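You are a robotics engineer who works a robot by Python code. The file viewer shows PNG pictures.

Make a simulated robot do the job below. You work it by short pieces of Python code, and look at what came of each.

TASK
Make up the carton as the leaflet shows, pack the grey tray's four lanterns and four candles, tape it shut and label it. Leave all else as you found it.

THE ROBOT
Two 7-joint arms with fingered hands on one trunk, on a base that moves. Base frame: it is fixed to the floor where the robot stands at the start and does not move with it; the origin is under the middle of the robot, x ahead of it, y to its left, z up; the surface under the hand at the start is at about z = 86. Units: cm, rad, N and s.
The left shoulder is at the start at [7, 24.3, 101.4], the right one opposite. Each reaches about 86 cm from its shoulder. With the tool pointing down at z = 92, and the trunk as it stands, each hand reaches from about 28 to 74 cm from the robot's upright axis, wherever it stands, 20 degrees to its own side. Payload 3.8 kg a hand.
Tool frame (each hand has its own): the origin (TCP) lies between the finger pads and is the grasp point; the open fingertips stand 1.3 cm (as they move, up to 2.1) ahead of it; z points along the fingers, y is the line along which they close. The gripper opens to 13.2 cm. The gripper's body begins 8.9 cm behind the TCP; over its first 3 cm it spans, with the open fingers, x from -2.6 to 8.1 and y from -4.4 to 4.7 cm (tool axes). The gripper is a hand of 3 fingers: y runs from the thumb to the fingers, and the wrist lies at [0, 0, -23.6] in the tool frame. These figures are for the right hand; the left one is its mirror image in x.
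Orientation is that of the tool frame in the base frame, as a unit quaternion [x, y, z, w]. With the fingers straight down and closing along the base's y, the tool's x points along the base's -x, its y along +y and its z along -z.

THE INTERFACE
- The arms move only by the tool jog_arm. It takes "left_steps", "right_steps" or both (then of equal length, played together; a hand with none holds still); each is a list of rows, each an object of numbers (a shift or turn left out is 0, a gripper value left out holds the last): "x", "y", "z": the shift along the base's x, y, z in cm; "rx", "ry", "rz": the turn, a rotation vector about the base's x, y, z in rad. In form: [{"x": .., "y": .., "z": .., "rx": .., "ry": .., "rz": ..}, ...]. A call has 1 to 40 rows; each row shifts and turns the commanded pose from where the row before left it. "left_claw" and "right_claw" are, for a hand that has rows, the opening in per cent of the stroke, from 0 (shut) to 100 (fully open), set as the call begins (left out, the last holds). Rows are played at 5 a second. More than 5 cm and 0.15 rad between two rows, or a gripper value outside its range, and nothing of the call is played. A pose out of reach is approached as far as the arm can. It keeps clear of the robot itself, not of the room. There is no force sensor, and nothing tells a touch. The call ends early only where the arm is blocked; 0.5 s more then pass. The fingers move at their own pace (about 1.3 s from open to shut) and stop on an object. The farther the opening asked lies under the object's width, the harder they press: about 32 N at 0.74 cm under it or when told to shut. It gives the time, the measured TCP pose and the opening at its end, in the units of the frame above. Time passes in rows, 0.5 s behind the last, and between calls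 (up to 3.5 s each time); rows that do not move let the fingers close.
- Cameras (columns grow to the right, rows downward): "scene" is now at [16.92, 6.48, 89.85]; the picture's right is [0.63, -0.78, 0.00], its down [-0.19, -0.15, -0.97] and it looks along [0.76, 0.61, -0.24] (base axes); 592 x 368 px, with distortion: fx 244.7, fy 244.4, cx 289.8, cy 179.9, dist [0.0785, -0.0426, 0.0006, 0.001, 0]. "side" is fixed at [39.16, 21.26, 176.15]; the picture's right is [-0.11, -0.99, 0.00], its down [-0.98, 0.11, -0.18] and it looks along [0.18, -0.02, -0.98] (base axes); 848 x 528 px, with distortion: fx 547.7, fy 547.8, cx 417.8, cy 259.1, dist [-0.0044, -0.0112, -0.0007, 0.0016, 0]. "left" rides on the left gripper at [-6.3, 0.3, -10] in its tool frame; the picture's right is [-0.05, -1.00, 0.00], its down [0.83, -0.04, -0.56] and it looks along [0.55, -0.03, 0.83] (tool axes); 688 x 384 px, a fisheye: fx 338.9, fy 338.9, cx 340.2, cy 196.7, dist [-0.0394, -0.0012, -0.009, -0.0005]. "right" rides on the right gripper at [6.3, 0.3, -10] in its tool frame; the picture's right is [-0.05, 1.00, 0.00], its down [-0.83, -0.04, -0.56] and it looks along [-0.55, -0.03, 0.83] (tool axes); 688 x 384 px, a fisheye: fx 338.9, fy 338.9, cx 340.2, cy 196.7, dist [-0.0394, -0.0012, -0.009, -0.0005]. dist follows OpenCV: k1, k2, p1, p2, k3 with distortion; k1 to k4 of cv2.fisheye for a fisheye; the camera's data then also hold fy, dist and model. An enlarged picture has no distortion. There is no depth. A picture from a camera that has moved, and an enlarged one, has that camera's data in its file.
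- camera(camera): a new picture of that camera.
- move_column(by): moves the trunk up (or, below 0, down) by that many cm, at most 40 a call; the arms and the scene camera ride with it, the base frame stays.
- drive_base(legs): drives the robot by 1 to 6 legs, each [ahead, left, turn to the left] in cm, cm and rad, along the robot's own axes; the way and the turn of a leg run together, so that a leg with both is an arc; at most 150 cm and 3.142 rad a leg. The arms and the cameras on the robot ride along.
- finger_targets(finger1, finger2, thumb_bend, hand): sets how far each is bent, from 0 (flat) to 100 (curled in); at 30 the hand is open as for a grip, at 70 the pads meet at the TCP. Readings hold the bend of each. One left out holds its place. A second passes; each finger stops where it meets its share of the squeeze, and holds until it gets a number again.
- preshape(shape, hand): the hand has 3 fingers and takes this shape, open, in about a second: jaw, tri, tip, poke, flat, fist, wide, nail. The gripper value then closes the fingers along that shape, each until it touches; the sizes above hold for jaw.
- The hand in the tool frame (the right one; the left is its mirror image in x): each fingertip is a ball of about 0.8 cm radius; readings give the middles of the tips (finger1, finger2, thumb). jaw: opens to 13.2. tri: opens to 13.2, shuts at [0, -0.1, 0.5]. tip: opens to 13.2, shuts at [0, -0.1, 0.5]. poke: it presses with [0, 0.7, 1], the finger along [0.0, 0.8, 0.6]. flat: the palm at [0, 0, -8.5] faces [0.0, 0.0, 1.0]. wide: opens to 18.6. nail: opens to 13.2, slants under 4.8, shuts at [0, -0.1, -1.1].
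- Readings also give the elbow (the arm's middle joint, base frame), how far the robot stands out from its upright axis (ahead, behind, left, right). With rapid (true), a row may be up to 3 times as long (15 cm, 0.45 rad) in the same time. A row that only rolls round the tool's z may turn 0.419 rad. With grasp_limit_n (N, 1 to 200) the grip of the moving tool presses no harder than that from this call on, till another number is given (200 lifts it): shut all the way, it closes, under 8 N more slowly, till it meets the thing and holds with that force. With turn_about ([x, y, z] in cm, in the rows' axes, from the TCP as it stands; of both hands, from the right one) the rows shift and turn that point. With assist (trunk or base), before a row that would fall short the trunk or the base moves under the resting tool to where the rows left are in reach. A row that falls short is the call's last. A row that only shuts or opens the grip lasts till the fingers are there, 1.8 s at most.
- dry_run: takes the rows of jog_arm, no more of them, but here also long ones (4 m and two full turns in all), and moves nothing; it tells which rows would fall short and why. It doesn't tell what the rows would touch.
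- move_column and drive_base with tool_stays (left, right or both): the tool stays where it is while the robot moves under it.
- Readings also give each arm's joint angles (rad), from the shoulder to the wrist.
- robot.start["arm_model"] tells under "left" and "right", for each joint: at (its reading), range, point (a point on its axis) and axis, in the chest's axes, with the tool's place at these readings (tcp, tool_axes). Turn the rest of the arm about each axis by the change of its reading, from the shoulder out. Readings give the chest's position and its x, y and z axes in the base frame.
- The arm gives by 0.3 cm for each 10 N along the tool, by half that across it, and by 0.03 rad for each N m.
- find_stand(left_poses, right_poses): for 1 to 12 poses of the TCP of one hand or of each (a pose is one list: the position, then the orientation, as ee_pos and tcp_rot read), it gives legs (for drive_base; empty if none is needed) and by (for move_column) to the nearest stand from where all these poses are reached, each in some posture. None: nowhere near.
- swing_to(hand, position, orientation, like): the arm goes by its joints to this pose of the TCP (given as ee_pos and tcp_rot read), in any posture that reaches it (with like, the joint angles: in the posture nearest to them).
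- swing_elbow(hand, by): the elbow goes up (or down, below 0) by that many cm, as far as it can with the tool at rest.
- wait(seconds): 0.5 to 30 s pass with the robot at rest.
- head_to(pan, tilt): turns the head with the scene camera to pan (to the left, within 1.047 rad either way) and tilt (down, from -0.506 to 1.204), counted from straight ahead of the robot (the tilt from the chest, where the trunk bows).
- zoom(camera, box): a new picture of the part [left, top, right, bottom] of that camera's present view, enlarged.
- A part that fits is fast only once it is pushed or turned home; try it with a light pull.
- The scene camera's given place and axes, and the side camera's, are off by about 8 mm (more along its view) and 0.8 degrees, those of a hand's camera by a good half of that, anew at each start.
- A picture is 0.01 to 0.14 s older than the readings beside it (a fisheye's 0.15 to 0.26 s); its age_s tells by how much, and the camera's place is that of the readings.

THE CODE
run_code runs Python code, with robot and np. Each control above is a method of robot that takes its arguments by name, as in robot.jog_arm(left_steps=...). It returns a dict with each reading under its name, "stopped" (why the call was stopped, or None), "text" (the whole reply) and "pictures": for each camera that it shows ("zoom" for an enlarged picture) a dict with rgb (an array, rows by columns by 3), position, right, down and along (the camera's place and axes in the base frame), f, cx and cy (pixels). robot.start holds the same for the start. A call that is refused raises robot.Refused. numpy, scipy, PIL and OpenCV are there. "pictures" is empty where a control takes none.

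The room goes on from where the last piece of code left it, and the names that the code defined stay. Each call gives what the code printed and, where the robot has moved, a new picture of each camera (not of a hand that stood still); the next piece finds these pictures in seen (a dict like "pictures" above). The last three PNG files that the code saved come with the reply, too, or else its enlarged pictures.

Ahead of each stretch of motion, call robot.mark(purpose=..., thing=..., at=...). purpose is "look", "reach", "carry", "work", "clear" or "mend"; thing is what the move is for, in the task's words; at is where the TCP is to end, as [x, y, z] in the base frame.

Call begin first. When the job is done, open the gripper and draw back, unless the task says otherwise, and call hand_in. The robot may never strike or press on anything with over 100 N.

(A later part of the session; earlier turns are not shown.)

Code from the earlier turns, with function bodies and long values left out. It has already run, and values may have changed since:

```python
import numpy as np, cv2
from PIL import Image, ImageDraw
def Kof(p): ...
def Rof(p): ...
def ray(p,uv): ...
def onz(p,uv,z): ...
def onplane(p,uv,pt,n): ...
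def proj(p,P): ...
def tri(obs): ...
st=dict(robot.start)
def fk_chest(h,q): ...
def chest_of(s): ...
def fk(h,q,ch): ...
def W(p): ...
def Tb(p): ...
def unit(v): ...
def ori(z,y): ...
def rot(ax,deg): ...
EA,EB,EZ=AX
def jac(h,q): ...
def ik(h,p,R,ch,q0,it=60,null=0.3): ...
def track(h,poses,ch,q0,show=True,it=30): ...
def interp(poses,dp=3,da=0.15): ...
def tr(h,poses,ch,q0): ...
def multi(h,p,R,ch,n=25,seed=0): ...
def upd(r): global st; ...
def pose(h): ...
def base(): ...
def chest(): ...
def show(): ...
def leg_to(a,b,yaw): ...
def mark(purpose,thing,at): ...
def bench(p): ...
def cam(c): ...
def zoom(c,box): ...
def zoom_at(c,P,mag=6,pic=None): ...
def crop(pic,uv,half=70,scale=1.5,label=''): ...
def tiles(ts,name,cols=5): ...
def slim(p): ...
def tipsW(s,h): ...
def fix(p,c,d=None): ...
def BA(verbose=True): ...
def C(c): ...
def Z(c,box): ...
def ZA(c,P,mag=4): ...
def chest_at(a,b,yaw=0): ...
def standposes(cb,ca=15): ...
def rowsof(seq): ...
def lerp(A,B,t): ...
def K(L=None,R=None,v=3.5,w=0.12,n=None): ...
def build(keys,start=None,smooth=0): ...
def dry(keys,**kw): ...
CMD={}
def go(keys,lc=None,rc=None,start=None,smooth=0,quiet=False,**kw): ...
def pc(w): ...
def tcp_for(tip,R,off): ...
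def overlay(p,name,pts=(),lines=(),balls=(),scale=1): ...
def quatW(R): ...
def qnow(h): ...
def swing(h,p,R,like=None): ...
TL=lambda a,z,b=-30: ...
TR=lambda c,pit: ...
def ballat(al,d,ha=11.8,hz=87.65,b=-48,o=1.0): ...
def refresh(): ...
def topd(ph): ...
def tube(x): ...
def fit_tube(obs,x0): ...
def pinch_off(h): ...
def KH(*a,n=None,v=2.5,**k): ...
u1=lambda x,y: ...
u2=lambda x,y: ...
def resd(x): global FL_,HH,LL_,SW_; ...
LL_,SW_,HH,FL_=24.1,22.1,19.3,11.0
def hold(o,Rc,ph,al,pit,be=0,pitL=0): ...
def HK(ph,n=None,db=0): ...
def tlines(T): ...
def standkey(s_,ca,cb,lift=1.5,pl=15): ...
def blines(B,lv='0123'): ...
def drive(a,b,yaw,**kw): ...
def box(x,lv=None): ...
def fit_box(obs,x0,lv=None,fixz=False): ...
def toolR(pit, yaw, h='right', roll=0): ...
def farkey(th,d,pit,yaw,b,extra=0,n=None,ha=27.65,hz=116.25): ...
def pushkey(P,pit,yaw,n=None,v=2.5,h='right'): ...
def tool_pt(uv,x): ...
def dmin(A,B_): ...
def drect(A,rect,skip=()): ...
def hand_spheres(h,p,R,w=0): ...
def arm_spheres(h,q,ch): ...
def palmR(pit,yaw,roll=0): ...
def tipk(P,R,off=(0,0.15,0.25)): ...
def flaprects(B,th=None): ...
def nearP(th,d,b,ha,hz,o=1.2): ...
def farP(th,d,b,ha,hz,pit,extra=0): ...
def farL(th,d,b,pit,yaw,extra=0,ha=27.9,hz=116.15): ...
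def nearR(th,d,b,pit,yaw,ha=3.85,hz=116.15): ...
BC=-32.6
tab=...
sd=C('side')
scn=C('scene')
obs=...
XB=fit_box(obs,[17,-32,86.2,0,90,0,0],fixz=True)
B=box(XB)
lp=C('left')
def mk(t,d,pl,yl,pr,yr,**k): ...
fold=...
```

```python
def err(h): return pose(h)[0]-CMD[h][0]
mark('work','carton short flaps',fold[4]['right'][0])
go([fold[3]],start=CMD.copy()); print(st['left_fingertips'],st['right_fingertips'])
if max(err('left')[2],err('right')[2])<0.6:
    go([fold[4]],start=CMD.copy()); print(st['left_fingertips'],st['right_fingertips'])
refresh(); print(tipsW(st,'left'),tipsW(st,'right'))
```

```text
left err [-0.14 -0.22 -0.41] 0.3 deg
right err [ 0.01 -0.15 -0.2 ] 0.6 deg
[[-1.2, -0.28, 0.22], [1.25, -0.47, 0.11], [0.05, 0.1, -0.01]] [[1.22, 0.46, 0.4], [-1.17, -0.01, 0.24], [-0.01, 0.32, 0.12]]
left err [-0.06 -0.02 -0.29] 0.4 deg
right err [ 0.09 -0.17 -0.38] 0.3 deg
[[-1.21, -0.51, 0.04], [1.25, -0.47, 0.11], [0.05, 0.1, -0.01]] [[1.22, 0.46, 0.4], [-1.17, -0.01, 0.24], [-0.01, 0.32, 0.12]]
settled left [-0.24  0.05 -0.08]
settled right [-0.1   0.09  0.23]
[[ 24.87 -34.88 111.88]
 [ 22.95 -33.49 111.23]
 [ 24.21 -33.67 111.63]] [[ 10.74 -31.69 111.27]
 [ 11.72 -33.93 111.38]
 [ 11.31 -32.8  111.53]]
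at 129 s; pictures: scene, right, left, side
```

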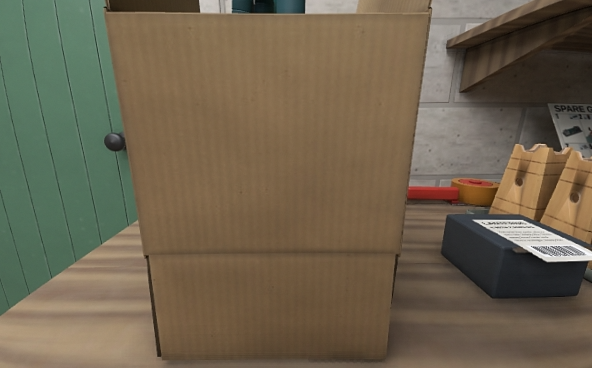

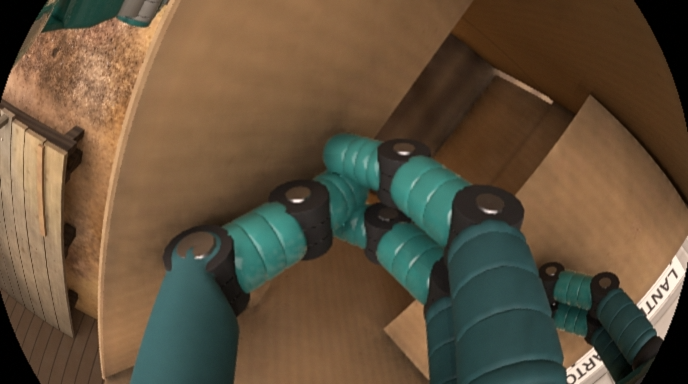

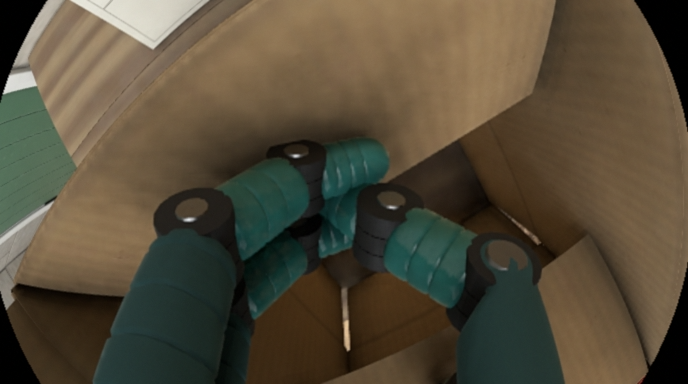

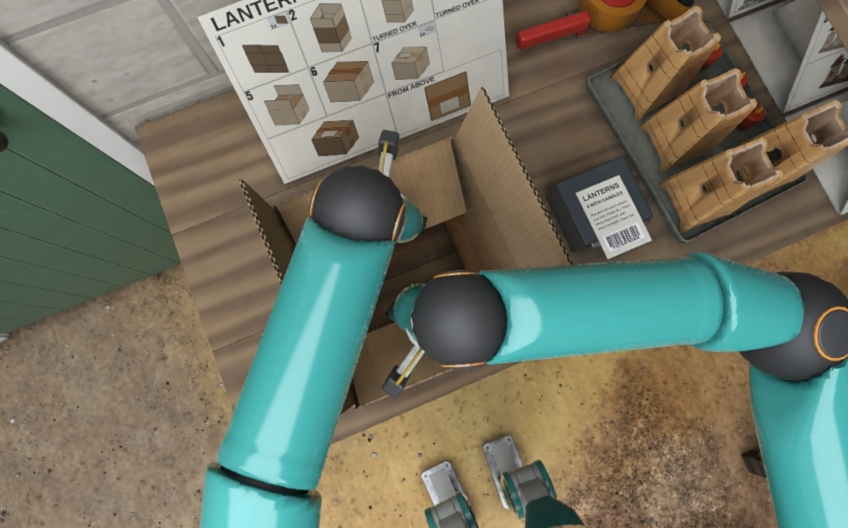

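```python
mark('work','carton short flaps',mk(84,7.7,66,-35,57,40)['right'][0])
go([mk(115,7.4,72,-35,72,38,n=2),mk(84,7.7,66,-35,57,40,n=4)],start=CMD.copy()); refresh(); print(tipsW(st,'left'),tipsW(st,'right'),st['left_fingertips'],st['right_fingertips'])
```

```text
left err [-0.09 -0.17 -0.63] 0.6 deg
right err [-0.07 -0.13 -0.27] 0.6 deg
[[ 23.01 -35.02 118.45]
 [ 21.16 -33.62 117.42]
 [ 22.35 -33.76 118.01]] [[ 11.92 -31.35 117.85]
 [ 13.09 -33.48 117.69]
 [ 12.61 -32.4  118.04]] [[-1.29, -0.54, 0.09], [1.25, -0.47, 0.11], [0.05, 0.1, -0.01]] [[1.2, 0.35, 0.36], [-1.18, -0.16, 0.24], [-0.05, 0.31, 0.12]]
at 132 s; pictures: scene, right, left, side
```

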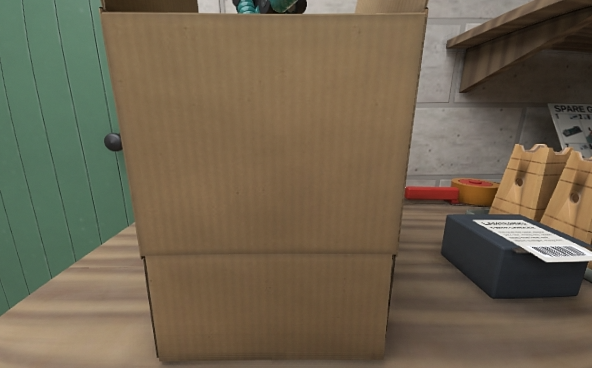

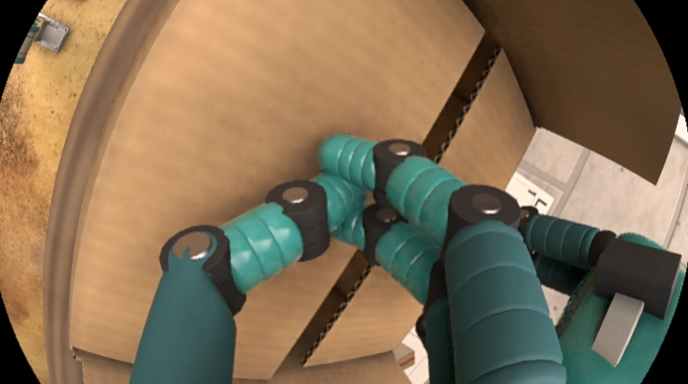

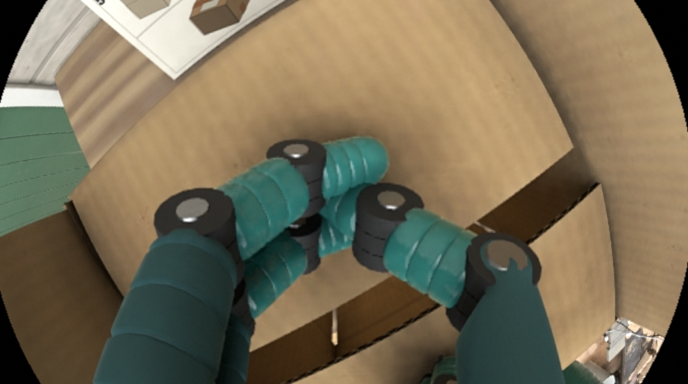

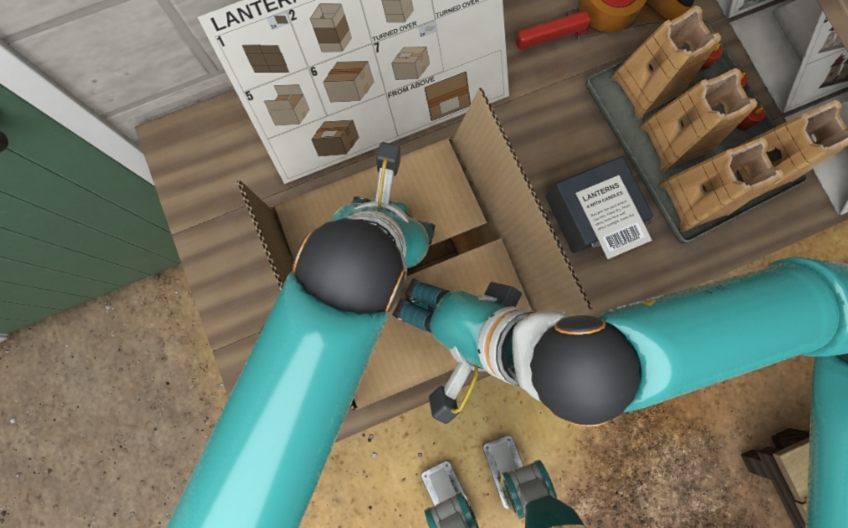

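```python
def corners(l1,l2,s1,s2):
    lp=C('left'); sd=C('side'); print('far corner',tri([(sd,s1),(lp,l1)]),'near corner',tri([(sd,s2),(lp,l2)]))
corners((572,150),(598,183),(486,222),(500,240))
t=farL(60,8.1,-33.3,60,-32,ha=29.2)
mark('work','carton far short flap',t[0])
go([K(L=t,n=4)]); refresh(); print(tipsW(st,'left'))
f2=Z('side',[400,110,600,280])
```

```text
far corner (array([ 18.39, -43.12, 117.33]), [0.09, 0.09]) near corner (array([ 16.04, -43.9 , 117.27]), [0.08, 0.08])
left err [0.03 0.21 0.29] 0.3 deg
settled left [ 0.08 -0.15 -0.11]
[[ 24.21 -34.88 122.63]
 [ 22.39 -33.66 121.34]
 [ 23.53 -33.7  122.05]]
at 135 s; pictures: scene, left, side, 388_zoom.png
```

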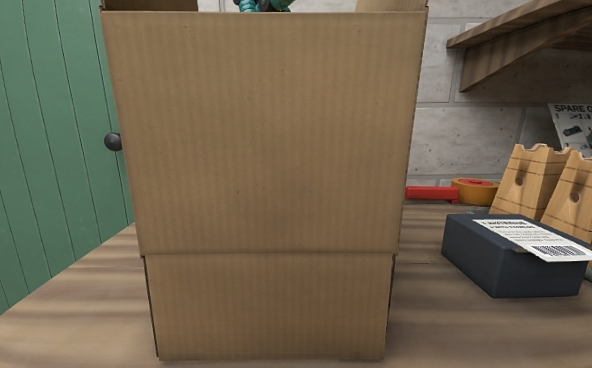

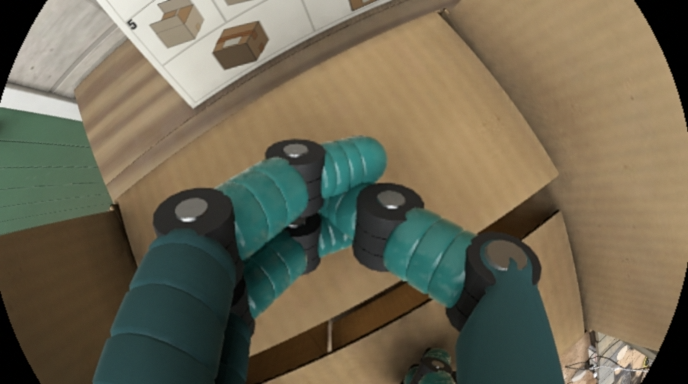

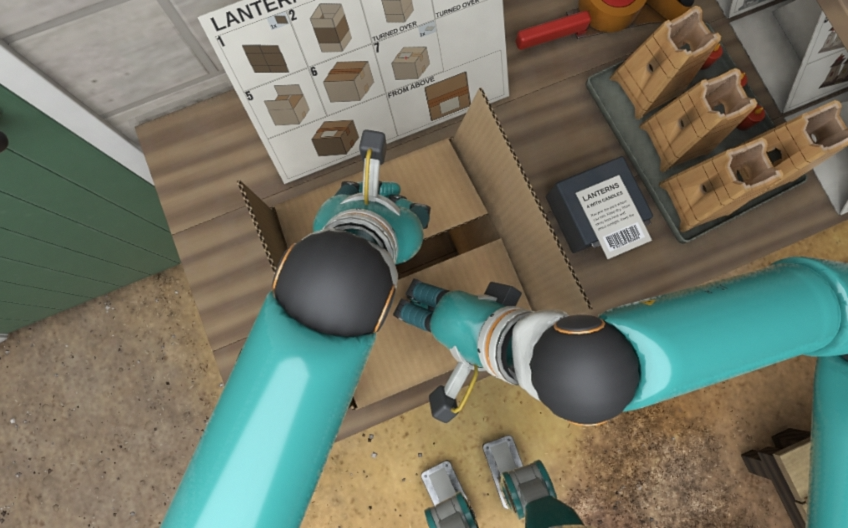

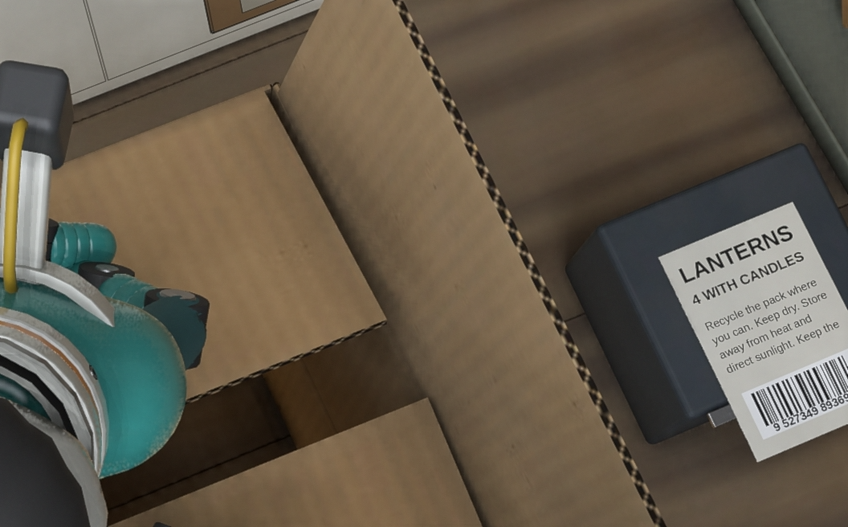

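```python
lp=C('left'); rp=C('right')
a_=tri([(f2,(386,320)),(lp,(558,174))]); h_=tri([(f2,(271,86)),(lp,(441,12))]); print(a_,h_, np.degrees(np.arctan2(h_[0][0]-a_[0][0],a_[0][2]-h_[0][2])))
f3=ZA('right',[21,-30,120],1.5)
```

```text
(array([ 18.81, -43.22, 119.53]), [0.06, 0.06]) (array([ 29.22, -43.54, 116.42]), [0.17, 0.17]) 73.31553496702456
at 137 s; pictures: 393_zoom.png
```

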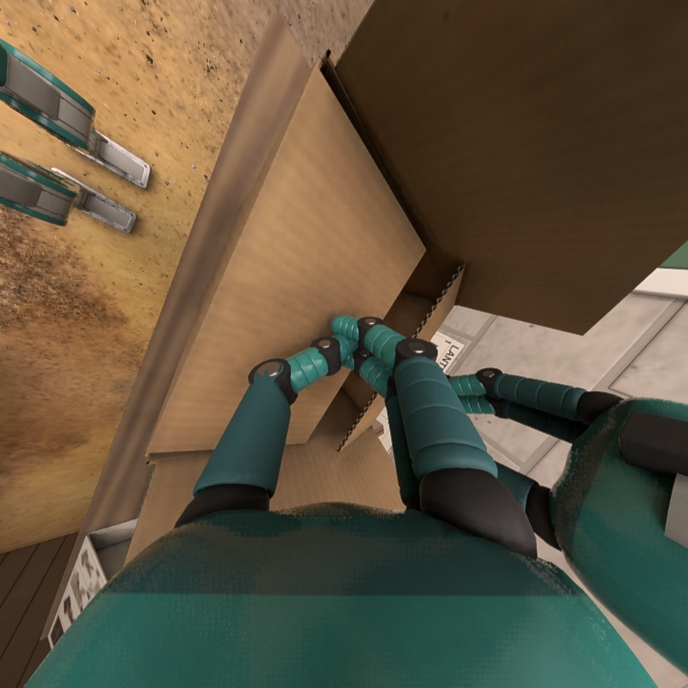

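```python
def fk2(t,d,pit,yaw,b=-33.2,ha=29.2,hz=116.2):
    R=toolR(pit,yaw,'left'); off=[1.2*np.clip((100-t)/30,-1,1),-0.2,0.2]; return (tcp_for(farP(t,d,b,ha,hz,80),R,off),R)
def nk2(t,d,pit,yaw,b=-32.8,ha=5.15,hz=116.2):
    R=palmR(pit,yaw); off=[1.2*np.clip((t-90)/30,-1,1),0.2,0.3]; return (tcp_for(nearP(t,d,b,ha,hz,1.0),R,off),R)
deep=[K(L=fk2(t,d,pl,yl),R=nk2(t,d,pr,yr),v=1.6,w=0.13) for t,d,pl,yl,pr,yr in[(90,7.3,66,-30,62,50),(115,6.8,72,-20,76,65),(140,6.4,76,-10,85,80),(153,6.2,77,-6,88,87),(163,6.2,78,-4,89,90)]]
dry(deep)
B=box([17.2,-33.0,86.2,1.5,90]); FRs=flaprects(B)
ql=qnow('left');qr=qnow('right')
for k in deep:
    ql=ik('left',*k['left'],chest(),ql,null=0.02)[0]; qr=ik('right',*k['right'],chest(),qr,null=0.02)[0]
    A=hand_spheres('left',*k['left'])+arm_spheres('left',ql,chest()); A2=hand_spheres('right',*k['right'])+arm_spheres('right',qr,chest())
    print(dmin(A,A2),drect(A,FRs['left']),drect(A2,FRs['right']),drect(A2,(B['NL1'],B['NR1']-B['NL1'],[0,0,HH])),drect(A,(B['FL1'],B['FR1']-B['FL1'],[0,0,HH])))
```

```text
12 rows: right hand would fall short: row 9 (row 9: the arm would meet the other arm; short by 0.9 cm and 0.105 rad; another posture of the arm reaches the last pose; with assist the robot looks for a place from which the rows are in reach)
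left fingertips at the last pose, as now bent (base frame): [[58.2, 23.5, 110.7], [55.9, 23.1, 110.2], [56.9, 23.8, 110.5]]
right fingertips at the last pose, as now bent (base frame): [[40.4, 18.9, 110.4], [42.8, 19.2, 110.6], [41.5, 19.5, 110.7]]
(1.8, 'palm', 'f') (4.6, 'palm') (2.7, 'hous') (3.6, 'f') (5.2, 'tip')
(0.3, 'hous', 'f') (5.2, 'palm') (3.8, 'palm') (4.3, 'f') (5.0, 'f')
(-0.2, 'wrist', 'wrist') (3.2, 'fore') (2.6, 'fore') (4.0, 'f') (4.0, 'f')
(-0.3, 'fore', 'wrist') (1.9, 'fore') (2.2, 'fore') (2.7, 'f') (2.9, 'tip')
(0.2, 'fore', 'wrist') (0.7, 'fore') (2.2, 'fore') (1.6, 'f') (1.9, 'tip')
at 139 s; pictures: scene, side
```

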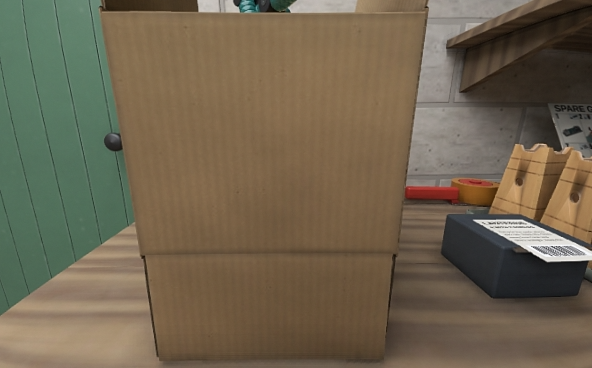

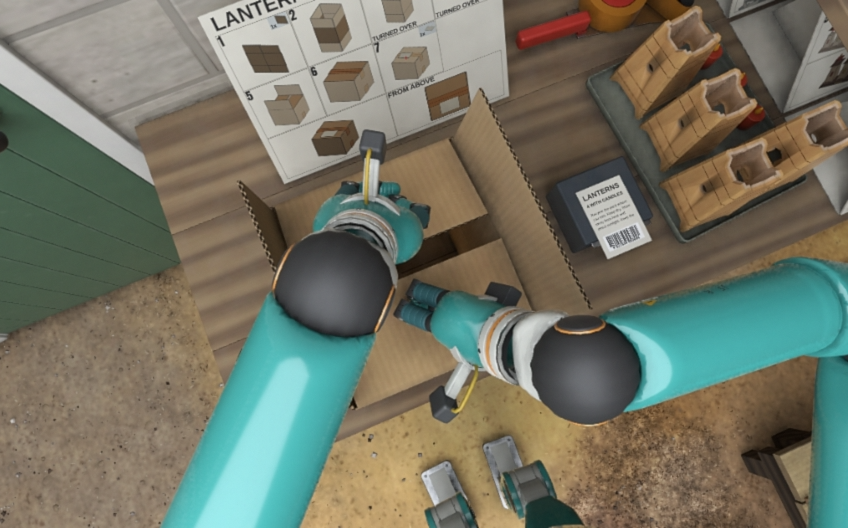

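```python
def fk2(t,d,pit,yaw,lean,b=-32.7,ha=29.2,hz=116.2):
    R=rot(EA,-lean)@toolR(pit,yaw,'left'); off=[1.2*np.clip((100-t)/30,-1,1),-0.2,0.2]; return (tcp_for(farP(t,d,b,ha,hz,80),R,off),R)
def nk2(t,d,pit,yaw,lean,b=-33.0,ha=5.15,hz=116.2):
    R=rot(EB,-lean)@palmR(pit,yaw); off=[1.2*np.clip((t-90)/30,-1,1),0.2,0.3]; return (tcp_for(nearP(t,d,b,ha,hz,1.0),R,off),R)
TAB2=[(90,7.2,66,-30,0,60,48,3),(115,6.4,74,-20,3,70,62,6),(140,5.8,80,-10,7,77,78,7),(153,5.6,82,-6,8,79,86,5),(163,5.6,83,-4,8,80,90,3)]
deep=[K(L=fk2(t,d,pl,yl,ll),R=nk2(t,d,pr,yr,lr),v=1.6,w=0.13) for t,d,pl,yl,ll,pr,yr,lr in TAB2]
dry(deep)
ql=qnow('left');qr=qnow('right')
for k in deep:
    ql=ik('left',*k['left'],chest(),ql,null=0.02)[0]; qr=ik('right',*k['right'],chest(),qr,null=0.02)[0]
    A=hand_spheres('left',*k['left'])+arm_spheres('left',ql,chest()); A2=hand_spheres('right',*k['right'])+arm_spheres('right',qr,chest())
    print(dmin(A,A2),drect(A,FRs['left']),drect(A2,FRs['right']),drect(A2,(B['NL1'],B['NR1']-B['NL1'],[0,0,HH])),drect(A,(B['FL1'],B['FR1']-B['FL1'],[0,0,HH])))
```

```text
13 rows: every row is in reach
left fingertips at the last pose, as now bent (base frame): [[58.2, 24.0, 111.3], [55.9, 23.6, 111.0], [56.9, 24.3, 111.2]]
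right fingertips at the last pose, as now bent (base frame): [[40.2, 18.7, 110.9], [42.7, 18.9, 111.2], [41.3, 19.2, 111.3]]
(2.6, 'palm', 'f') (4.1, 'palm') (2.4, 'hous') (3.0, 'f') (5.1, 'tip')
(3.0, 'hous', 'f') (4.3, 'palm') (2.7, 'wrist') (3.1, 'f') (4.5, 'f')
(5.2, 'hous', 'f') (3.2, 'fore') (3.1, 'fore') (2.9, 'f') (3.3, 'f')
(6.0, 'hous', 'hous') (1.9, 'fore') (2.6, 'fore') (2.0, 'f') (2.4, 'f')
(7.0, 'hous', 'hous') (1.0, 'fore') (2.2, 'fore') (1.1, 'f') (1.6, 'f')
at 141 s; pictures: scene, side
```

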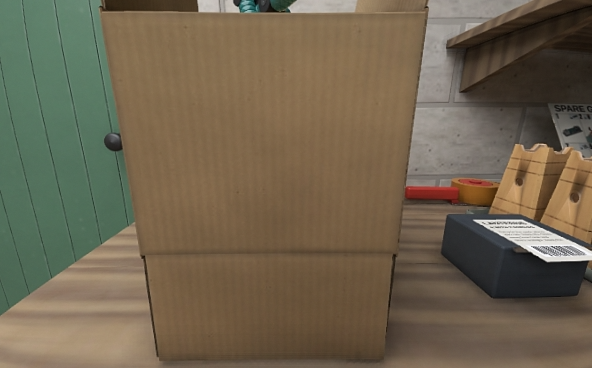

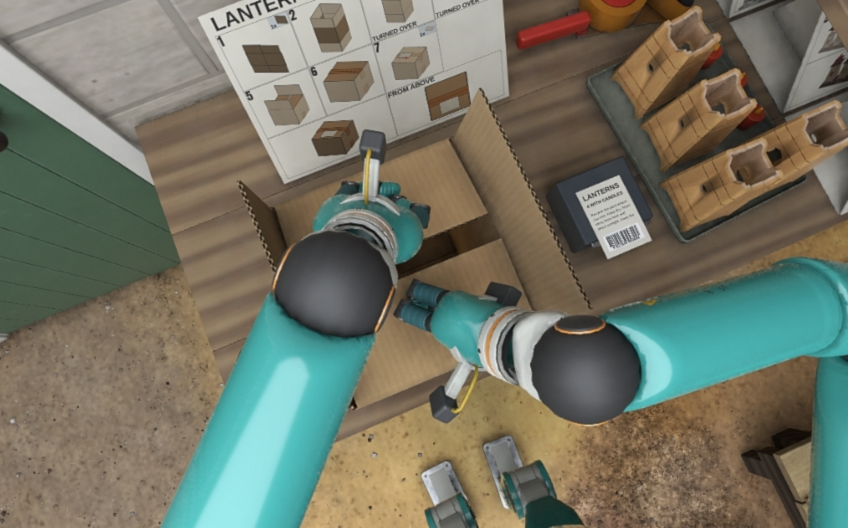

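```python
mark('work','carton short flaps',deep[-1]['right'][0])
go(deep[:4],smooth=1); print(err('left'),err('right'))
if abs(err('left')[0])<0.6 and abs(err('right')[0])<0.6: go(deep[4:],start=CMD.copy())
refresh(); print(tipsW(st,'left'),tipsW(st,'right'),st['left_fingertips'],st['right_fingertips'])
```

```text
left err [-0.01  0.07 -0.05] 0.1 deg
right err [ 0.15  0.03 -0.1 ] 0.4 deg
[-0.01  0.07 -0.05] [ 0.15  0.03 -0.1 ]
left err [-0.03 -0.05 -0.07] 0.1 deg
right err [ 0.19  0.1  -0.17] 0.4 deg
settled right [-0.15 -0.02  0.04]
[[ 26.66 -33.05 111.11]
 [ 24.28 -32.73 110.66]
 [ 25.37 -32.33 110.95]] [[  7.74 -32.78 110.93]
 [ 10.23 -33.3  111.25]
 [  9.01 -32.91 111.35]] [[-1.29, -0.54, 0.09], [1.14, -0.33, 0.2], [0.05, 0.1, -0.01]] [[1.24, 0.32, 0.4], [-1.26, -0.15, 0.12], [-0.05, 0.26, 0.03]]
at 145 s; pictures: scene, right, left, side
```

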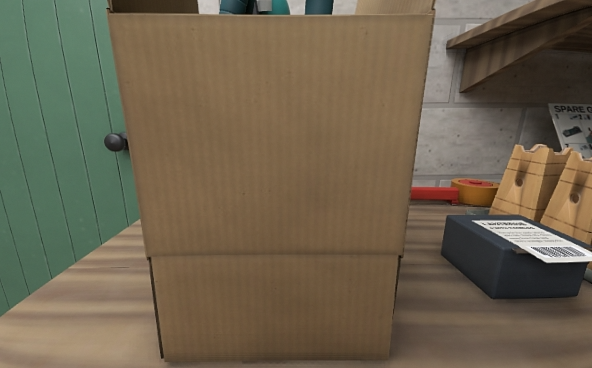

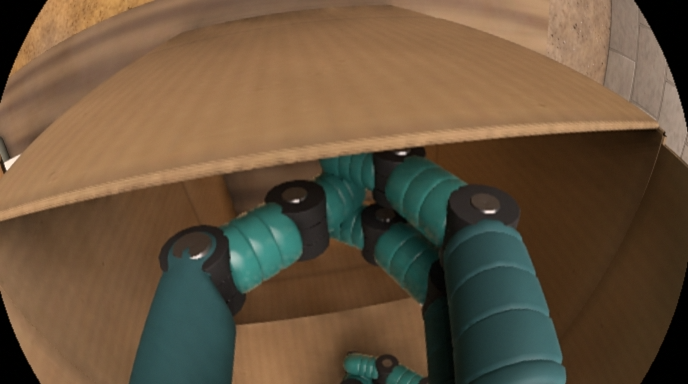

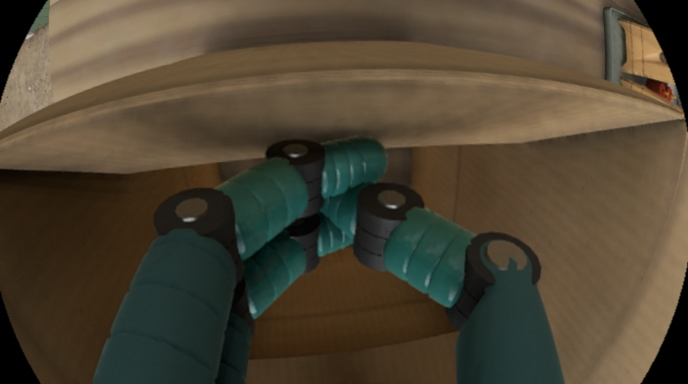

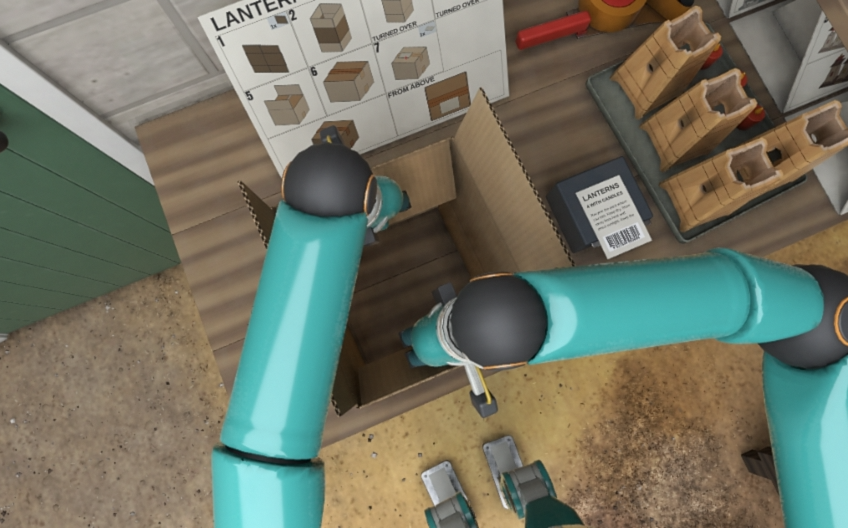

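```python
sd=C('side'); P=onplane(sd,(455,199),[0,-43.2,0],EB); print(P,np.degrees(np.arctan2(29.2-P[0],P[2]-116.3)))
back=[K(L=fk2(t,d,pl,yl,ll),R=nk2(t,d,pr,yr,lr),v=2.2,w=0.14) for t,d,pl,yl,ll,pr,yr,lr in[(140,5.8,80,-10,7,77,80,7),(112,6.0,74,-20,5,70,72,6),(85,6.2,68,-30,5,62,64,3)]]
back.append(K(L=(back[-1]['left'][0]+[0,0,3],back[-1]['left'][1]),R=(back[-1]['right'][0]+[0,0,3],back[-1]['right'][1]),n=2))
mark('clear','carton short flaps',back[-1]['right'][0])
go(back,smooth=1); refresh()
```

```text
[ 25.12 -43.2  105.47] 159.3407464147417
left err [-0.21  0.    0.16] 0.2 deg
right err [-0.14 -0.2  -0.07] 0.5 deg
at 150 s; pictures: scene, right, left, side
```

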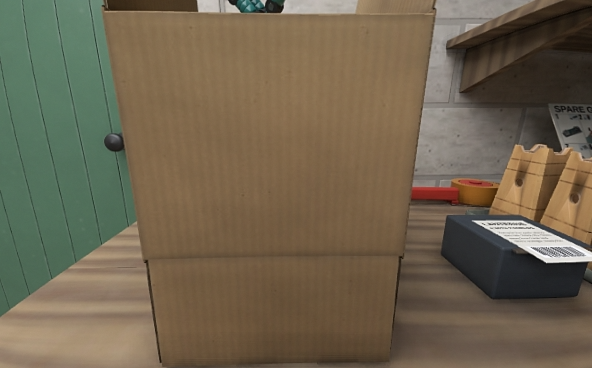

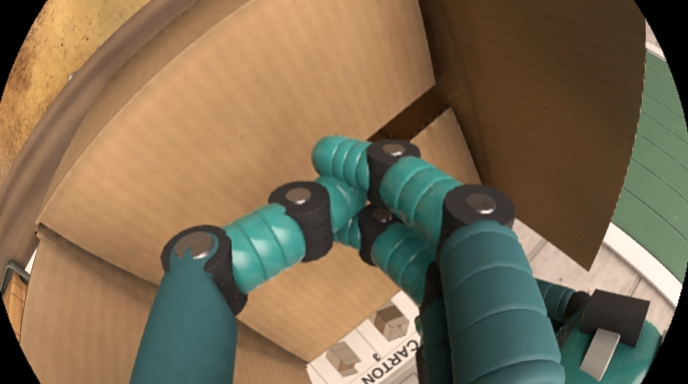

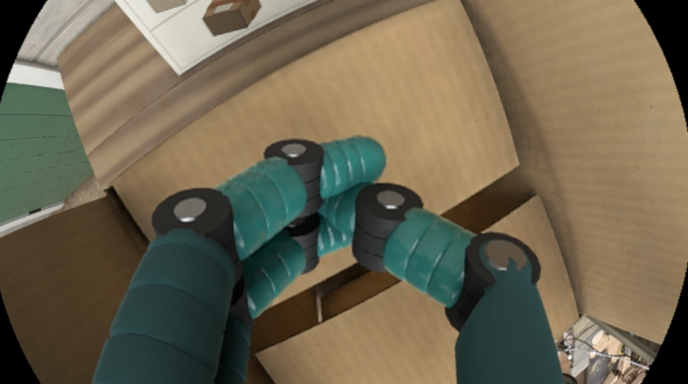

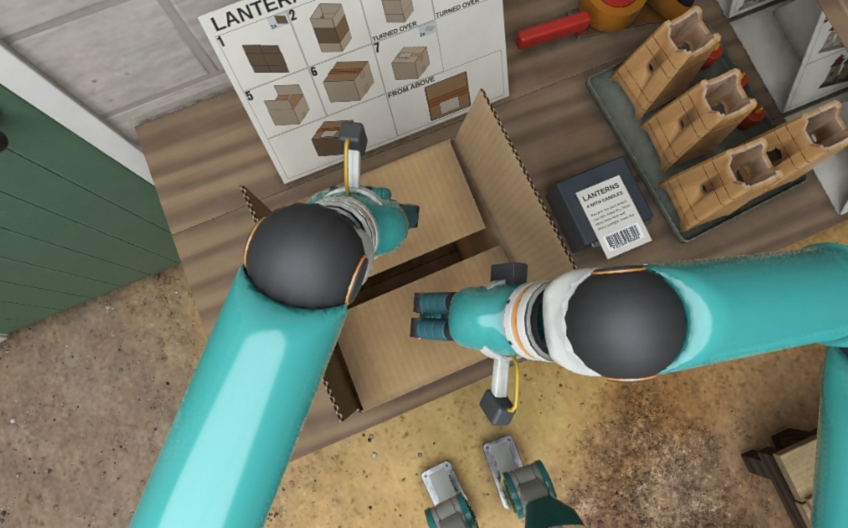

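```python
corners((519,164),(537,195),(486,229),(497,246))
sd=C('side'); scn=C('scene')
obs=[(sd,'FR2',(453,139)),(sd,'NL2',(360,410)),(scn,'NL1',(144,259)),(scn,'NR1',(404,258)),(scn,'NL2',(104,10)),(scn,'NR2',(436,12)),(scn,'NL0',(160,363)),(C('left'),'FL2',(108,187)),(C('right'),'NR2',(37,228))]
XB=fit_box(obs,[17,-33,86.2,0,90],fixz=True); B=box(XB)
for k in('NL2','FL2','FR2','NR2'): print(k,B[k])
print('left major top',onz(sd,[(241,186),(340,419)],127.4),'right major top',onz(sd,[(484,89),(573,267)],127.2))
def majk(h,t,d,pit,yaw,XB,hz,da=0,o=1.15):
    sg=1 if h=='left' else -1; Rb=rot(EZ,XB[3]); tt=np.radians(t)
    P=np.array([XB[0],XB[1],0])+Rb@[da,sg*(SW_/2-d*np.sin(tt)+o*np.cos(tt)),hz+d*np.cos(tt)+o*np.sin(tt)]
    R=Rb@palmR(pit,-sg*yaw); return (tcp_for(P,R,[0,0.0,0.25]),R)
HZ=116.55
def MK(tl,tr_,d,pit,yaw=70,**k): return K(L=majk('left',tl,d,pit,yaw,XB,HZ),R=majk('right',tr_,d,pit,yaw,XB,HZ),**k)
pL,RL=pose('left'); pR,RR=pose('right')
a0=MK(-18,-26,8.3,45); 
app=[K(L=(pL+[-1,2,10.5],RL),R=(pR+[2,-2,10.5],RR),v=4),K(L=(a0['left'][0]+[0,-0.5,6.5],a0['left'][1]),R=(a0['right'][0]+[0,0.5,7],a0['right'][1]),w=0.145),dict(a0,v=2.5)]
mf=[MK(0,-8,8.3,45,v=1.5),MK(15,12,8.3,45,v=1.5),MK(30,30,8.3,47,v=1.5),MK(50,50,8.1,50,v=1.5),MK(70,70,7.9,53,v=1.5),MK(89,89,7.7,55,v=1.2)]
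dry(app+mf); print([ (k['left'][0],k['right'][0]) for k in (a0,mf[-1])]); print(dmin(hand_spheres('left',*mf[-1]['left']),hand_spheres('right',*mf[-1]['right'])))
FRs=flaprects(B); FRs['right']=(B['NR2'],B['FR2']-B['NR2'],np.array([0,-2.3,10.7]))
sq=build(app,smooth=1)
for l,r_ in list(zip(sq['left'],sq['right']))[::2]:
    A=hand_spheres('left',*l);A2=hand_spheres('right',*r_); print(drect(A,FRs['left']),drect(A2,FRs['right']),dmin(A,A2))
```

```text
far corner (array([ 18.25, -43.55, 114.39]), [0.05, 0.05]) near corner (array([ 15.87, -43.87, 114.82]), [0.09, 0.09])
box [ 16.98 -33.3   86.2    2.65  87.75] res 0.46
NL2 [  4.86 -22.81 116.5 ]
FL2 [ 28.94 -21.7  116.5 ]
FR2 [ 29.09 -43.79 116.5 ]
NR2 [  5.02 -44.91 116.5 ]
left major top [[ 28.34 -21.15 127.4 ]
 [  5.23 -22.3  127.4 ]] right major top [[ 28.88 -46.11 127.2 ]
 [  9.76 -46.71 127.2 ]]
35 rows: every row is in reach
left fingertips at the last pose, as now bent (base frame): [[46.9, 23.7, 117.7], [48.8, 25.2, 117.6], [48.0, 24.2, 118.1]]
right fingertips at the last pose, as now bent (base frame): [[49.3, 18.2, 117.9], [51.7, 17.7, 117.9], [50.5, 18.1, 118.3]]
[(array([ 16.23, -18.45, 124.27]), array([ 17.65, -49.18, 123.68])), (array([ 16.77, -29.8 , 118.04]), array([ 17.09, -36.81, 118.04]))]
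(3.0, 'f', 'f')
(4.3, 'f') (5.1, 'palm') (4.9, 'palm', 'f')
(4.9, 'f') (6.8, 'f') (3.9, 'f', 'f')
(6.5, 'f') (7.3, 'f') (3.8, 'f', 'f')
(5.5, 'f') (6.0, 'f') (6.3, 'f', 'f')
(4.2, 'tip') (4.9, 'f') (9.8, 'f', 'f')
(3.2, 'tip') (4.1, 'f') (12.2, 'cam', 'f')
(2.5, 'tip') (3.5, 'f') (15.7, 'cam', 'f')
(2.3, 'tip') (3.1, 'f') (18.6, 'tip', 'tip')
(2.5, 'tip') (2.5, 'tip') (21.7, 'tip', 'tip')
(3.0, 'tip') (2.6, 'tip') (25.0, 'tip', 'tip')
(2.2, 'tip') (1.1, 'tip') (27.0, 'tip', 'tip')
(2.3, 'tip') (1.4, 'f') (27.7, 'tip', 'tip')
at 152 s; pictures: scene, side
```

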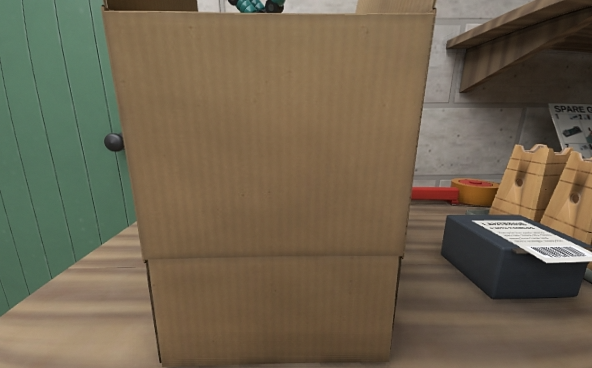

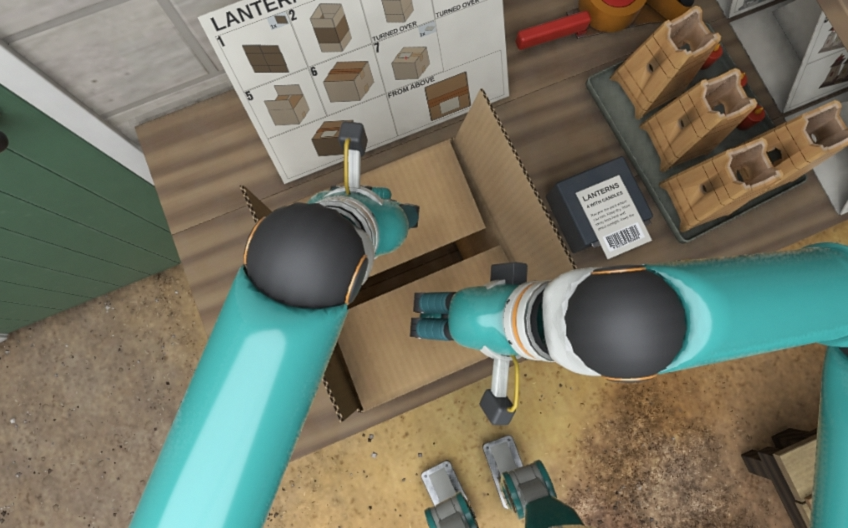

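```python
def majk(h,t,d,pit,yaw,XB,hz,da=0,o=1.15):
    sg=1 if h=='left' else -1; Rb=rot(EZ,XB[3]); tt=np.radians(t)
    P=np.array([XB[0],XB[1],0])+Rb@[da,sg*(SW_/2-d*np.sin(tt)+o*np.cos(tt)),hz+d*np.cos(tt)+o*np.sin(tt)]
    R=Rb@palmR(pit,-sg*yaw,180 if h=='left' else 0); return (tcp_for(P,R,[0,0.0,0.25]),R)
a0=MK(-18,-28,8.3,45)
app=[K(L=(pL+[-1,2,10.5],RL),R=(pR+[2,-2,10.5],RR),v=4),K(L=(a0['left'][0]+[0,-0.5,6.5],a0['left'][1]),R=(a0['right'][0]+[0,0.5,7],a0['right'][1]),w=0.145),dict(a0,v=2.5)]
mf=[MK(-2,-12,8.3,45,v=1.5),MK(12,8,8.3,45,v=1.5),MK(30,30,8.3,47,v=1.5),MK(50,50,8.1,50,v=1.5),MK(70,70,7.9,53,v=1.5),MK(89,89,7.7,55,v=1.2)]
r=dry(app+mf)
sq=build(app,smooth=1); print([min(drect(hand_spheres(h,*x),FRs[h])[0] for x in sq[h]) for h in sq])
if 'every row is in reach' in r['text']:
    mark('reach','carton long flaps',a0['right'][0]); go(app,smooth=1)
    mark('work','carton long flaps',mf[3]['right'][0]); go(mf[:4],smooth=1); refresh()
```

```text
28 rows: every row is in reach
left fingertips at the last pose, as now bent (base frame): [[49.2, 24.8, 118.2], [47.3, 23.2, 118.2], [47.9, 24.4, 118.0]]
right fingertips at the last pose, as now bent (base frame): [[49.2, 18.1, 117.9], [51.6, 17.7, 117.9], [50.4, 18.1, 118.3]]
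[2.2, 1.2]
left err [-0.1   0.07  0.09] 0.5 deg
right err [0.2  0.02 0.01] 0.3 deg
left err [0.15 0.12 0.01] 0.4 deg
right err [-0.05  0.12  0.24] 0.2 deg
settled left [-0.08 -0.13 -0.17]
settled right [-0.03  0.04  0.18]
at 160 s; pictures: scene, right, left, side
```

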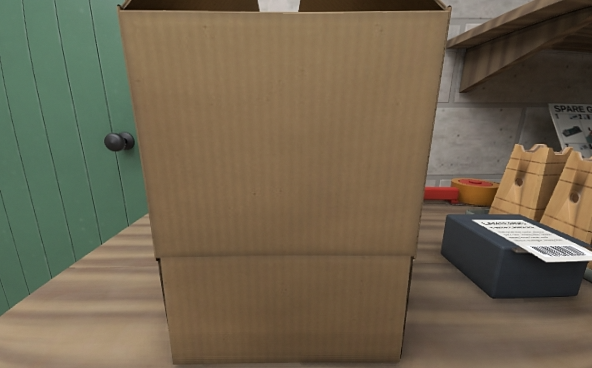

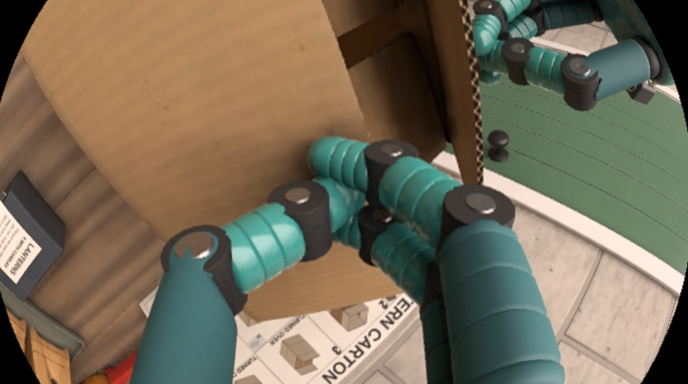

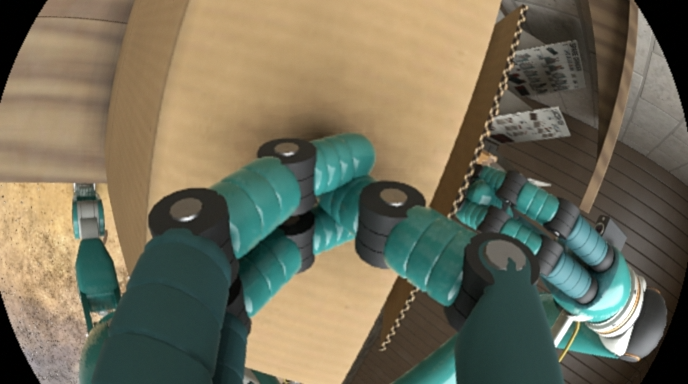

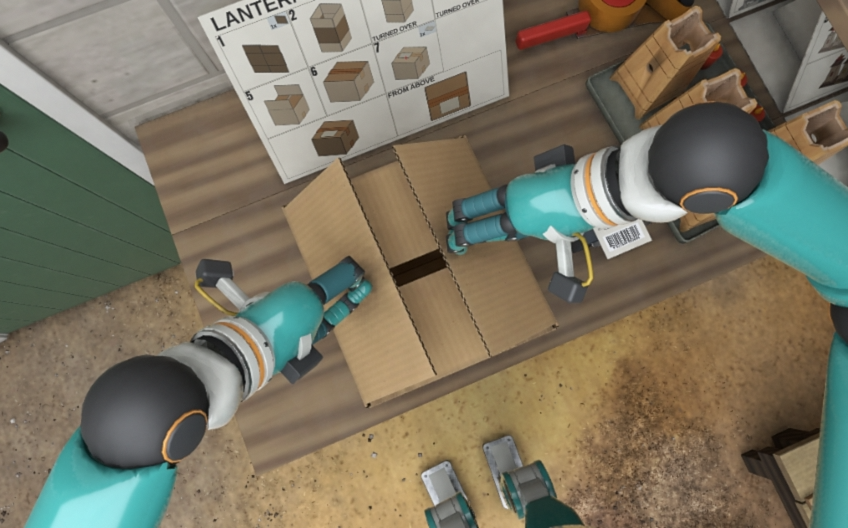

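```python
sd=C('side'); scn=C('scene')
obs=[(sd,'FR2',(466,135)),(sd,'NL2',(367,408)),(sd,'FL2',(282,207)),(sd,'NR2',(557,327)),(scn,'NL1',(156,258)),(scn,'NR1',(415,258)),(scn,'NL2',(118,9)),(scn,'NR2',(450,10))]
XB=fit_box(obs,[17,-33,86.2,0,90],fixz=True); B=box(XB)
for k in('NL2','FL2','FR2','NR2'): print(k,B[k])
def MK2(t,dl,dr,pit,**k): return K(L=majk('left',t,dl,pit,70,XB,HZ,o=1.05),R=majk('right',t,dr,pit,70,XB,HZ,o=1.05),**k)
mf=[MK2(70,7.4,8.6,53,v=1.3),MK2(90.5,7.3,8.3,55,v=1.1)]
mark('work','carton long flaps',mf[-1]['right'][0]); go(mf); refresh(); print(tipsW(st,'left'),tipsW(st,'right'))
```

```text
box [ 16.92 -34.39  86.2    1.95  88.36] res 0.44
NL2 [  4.81 -23.75 116.5 ]
FL2 [ 28.9  -22.93 116.5 ]
FR2 [ 29.02 -45.03 116.5 ]
NR2 [  4.94 -45.85 116.5 ]
left err [ 0.05 -0.01  0.33] 0.3 deg
right err [ 0.02 -0.11  0.02] 0.4 deg
settled left [ 0.01 -0.04  0.18]
[[ 18.01 -30.46 118.24]
 [ 15.89 -31.4  118.17]
 [ 16.86 -30.48 118.11]] [[ 15.9  -36.62 117.56]
 [ 18.11 -37.73 117.63]
 [ 17.17 -36.93 118.09]]
at 164 s; pictures: scene, right, left, side
```

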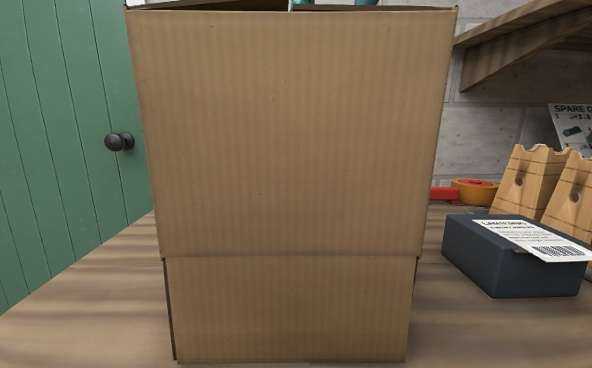

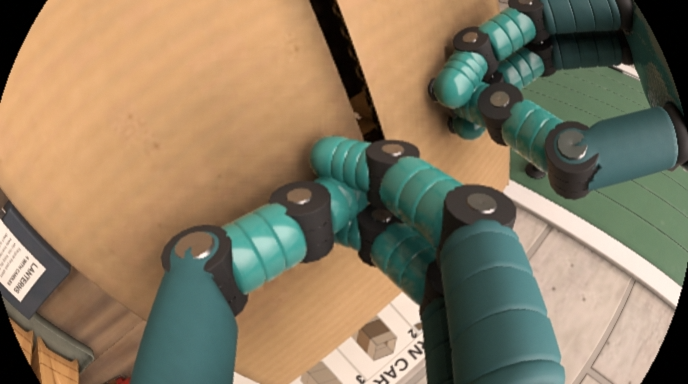

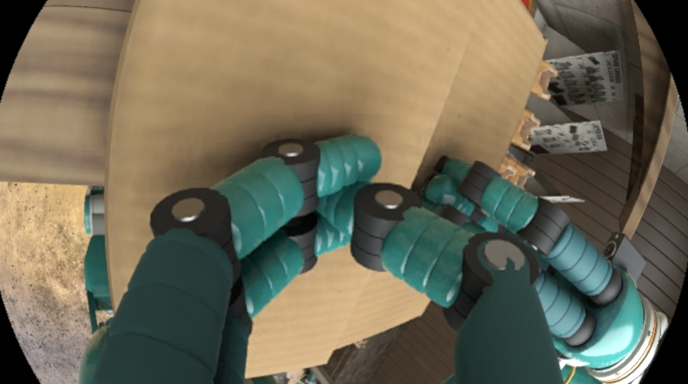

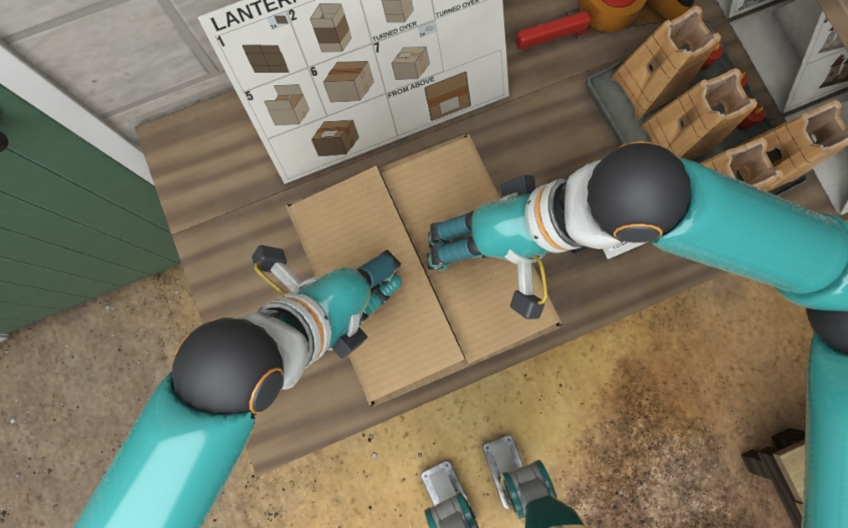

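```python
pL,RL=pose('left'); pR,RR=pose('right')
mark('work','carton long flaps',pL+[0,0,-0.6]); go([K(L=pL+[0,0,-0.6],n=2)])
g1=C('scene'); gL=Z('left',[0,150,234,384])
mark('clear','carton long flaps',pR+[0,-7,12])
go([K(L=pL+[0,0.6,3],R=pR+[0,-0.6,3],n=2),K(L=pL+[0,2.4,6.5],R=pR+[0,-2.4,6.5],n=2),K(L=pL+[-1,7,11],R=pR+[0,-7,11],n=3)],smooth=1); refresh()
Image.fromarray(gL['rgb']).save('o1.png'); gL2=Z('left',[0,150,234,384]); Image.fromarray(gL2['rgb']).save('o2.png')
```

```text
left err [ 0.04 -0.   -0.13] 0.1 deg
left err [-0.02  0.07 -0.18] 0.2 deg
right err [ 0.12 -0.21 -0.36] 0.3 deg
settled left [0.03 0.16 0.02]
settled right [-0.14  0.03  0.2 ]
at 167 s; pictures: scene, right, left, side, o1.png, o2.png
```

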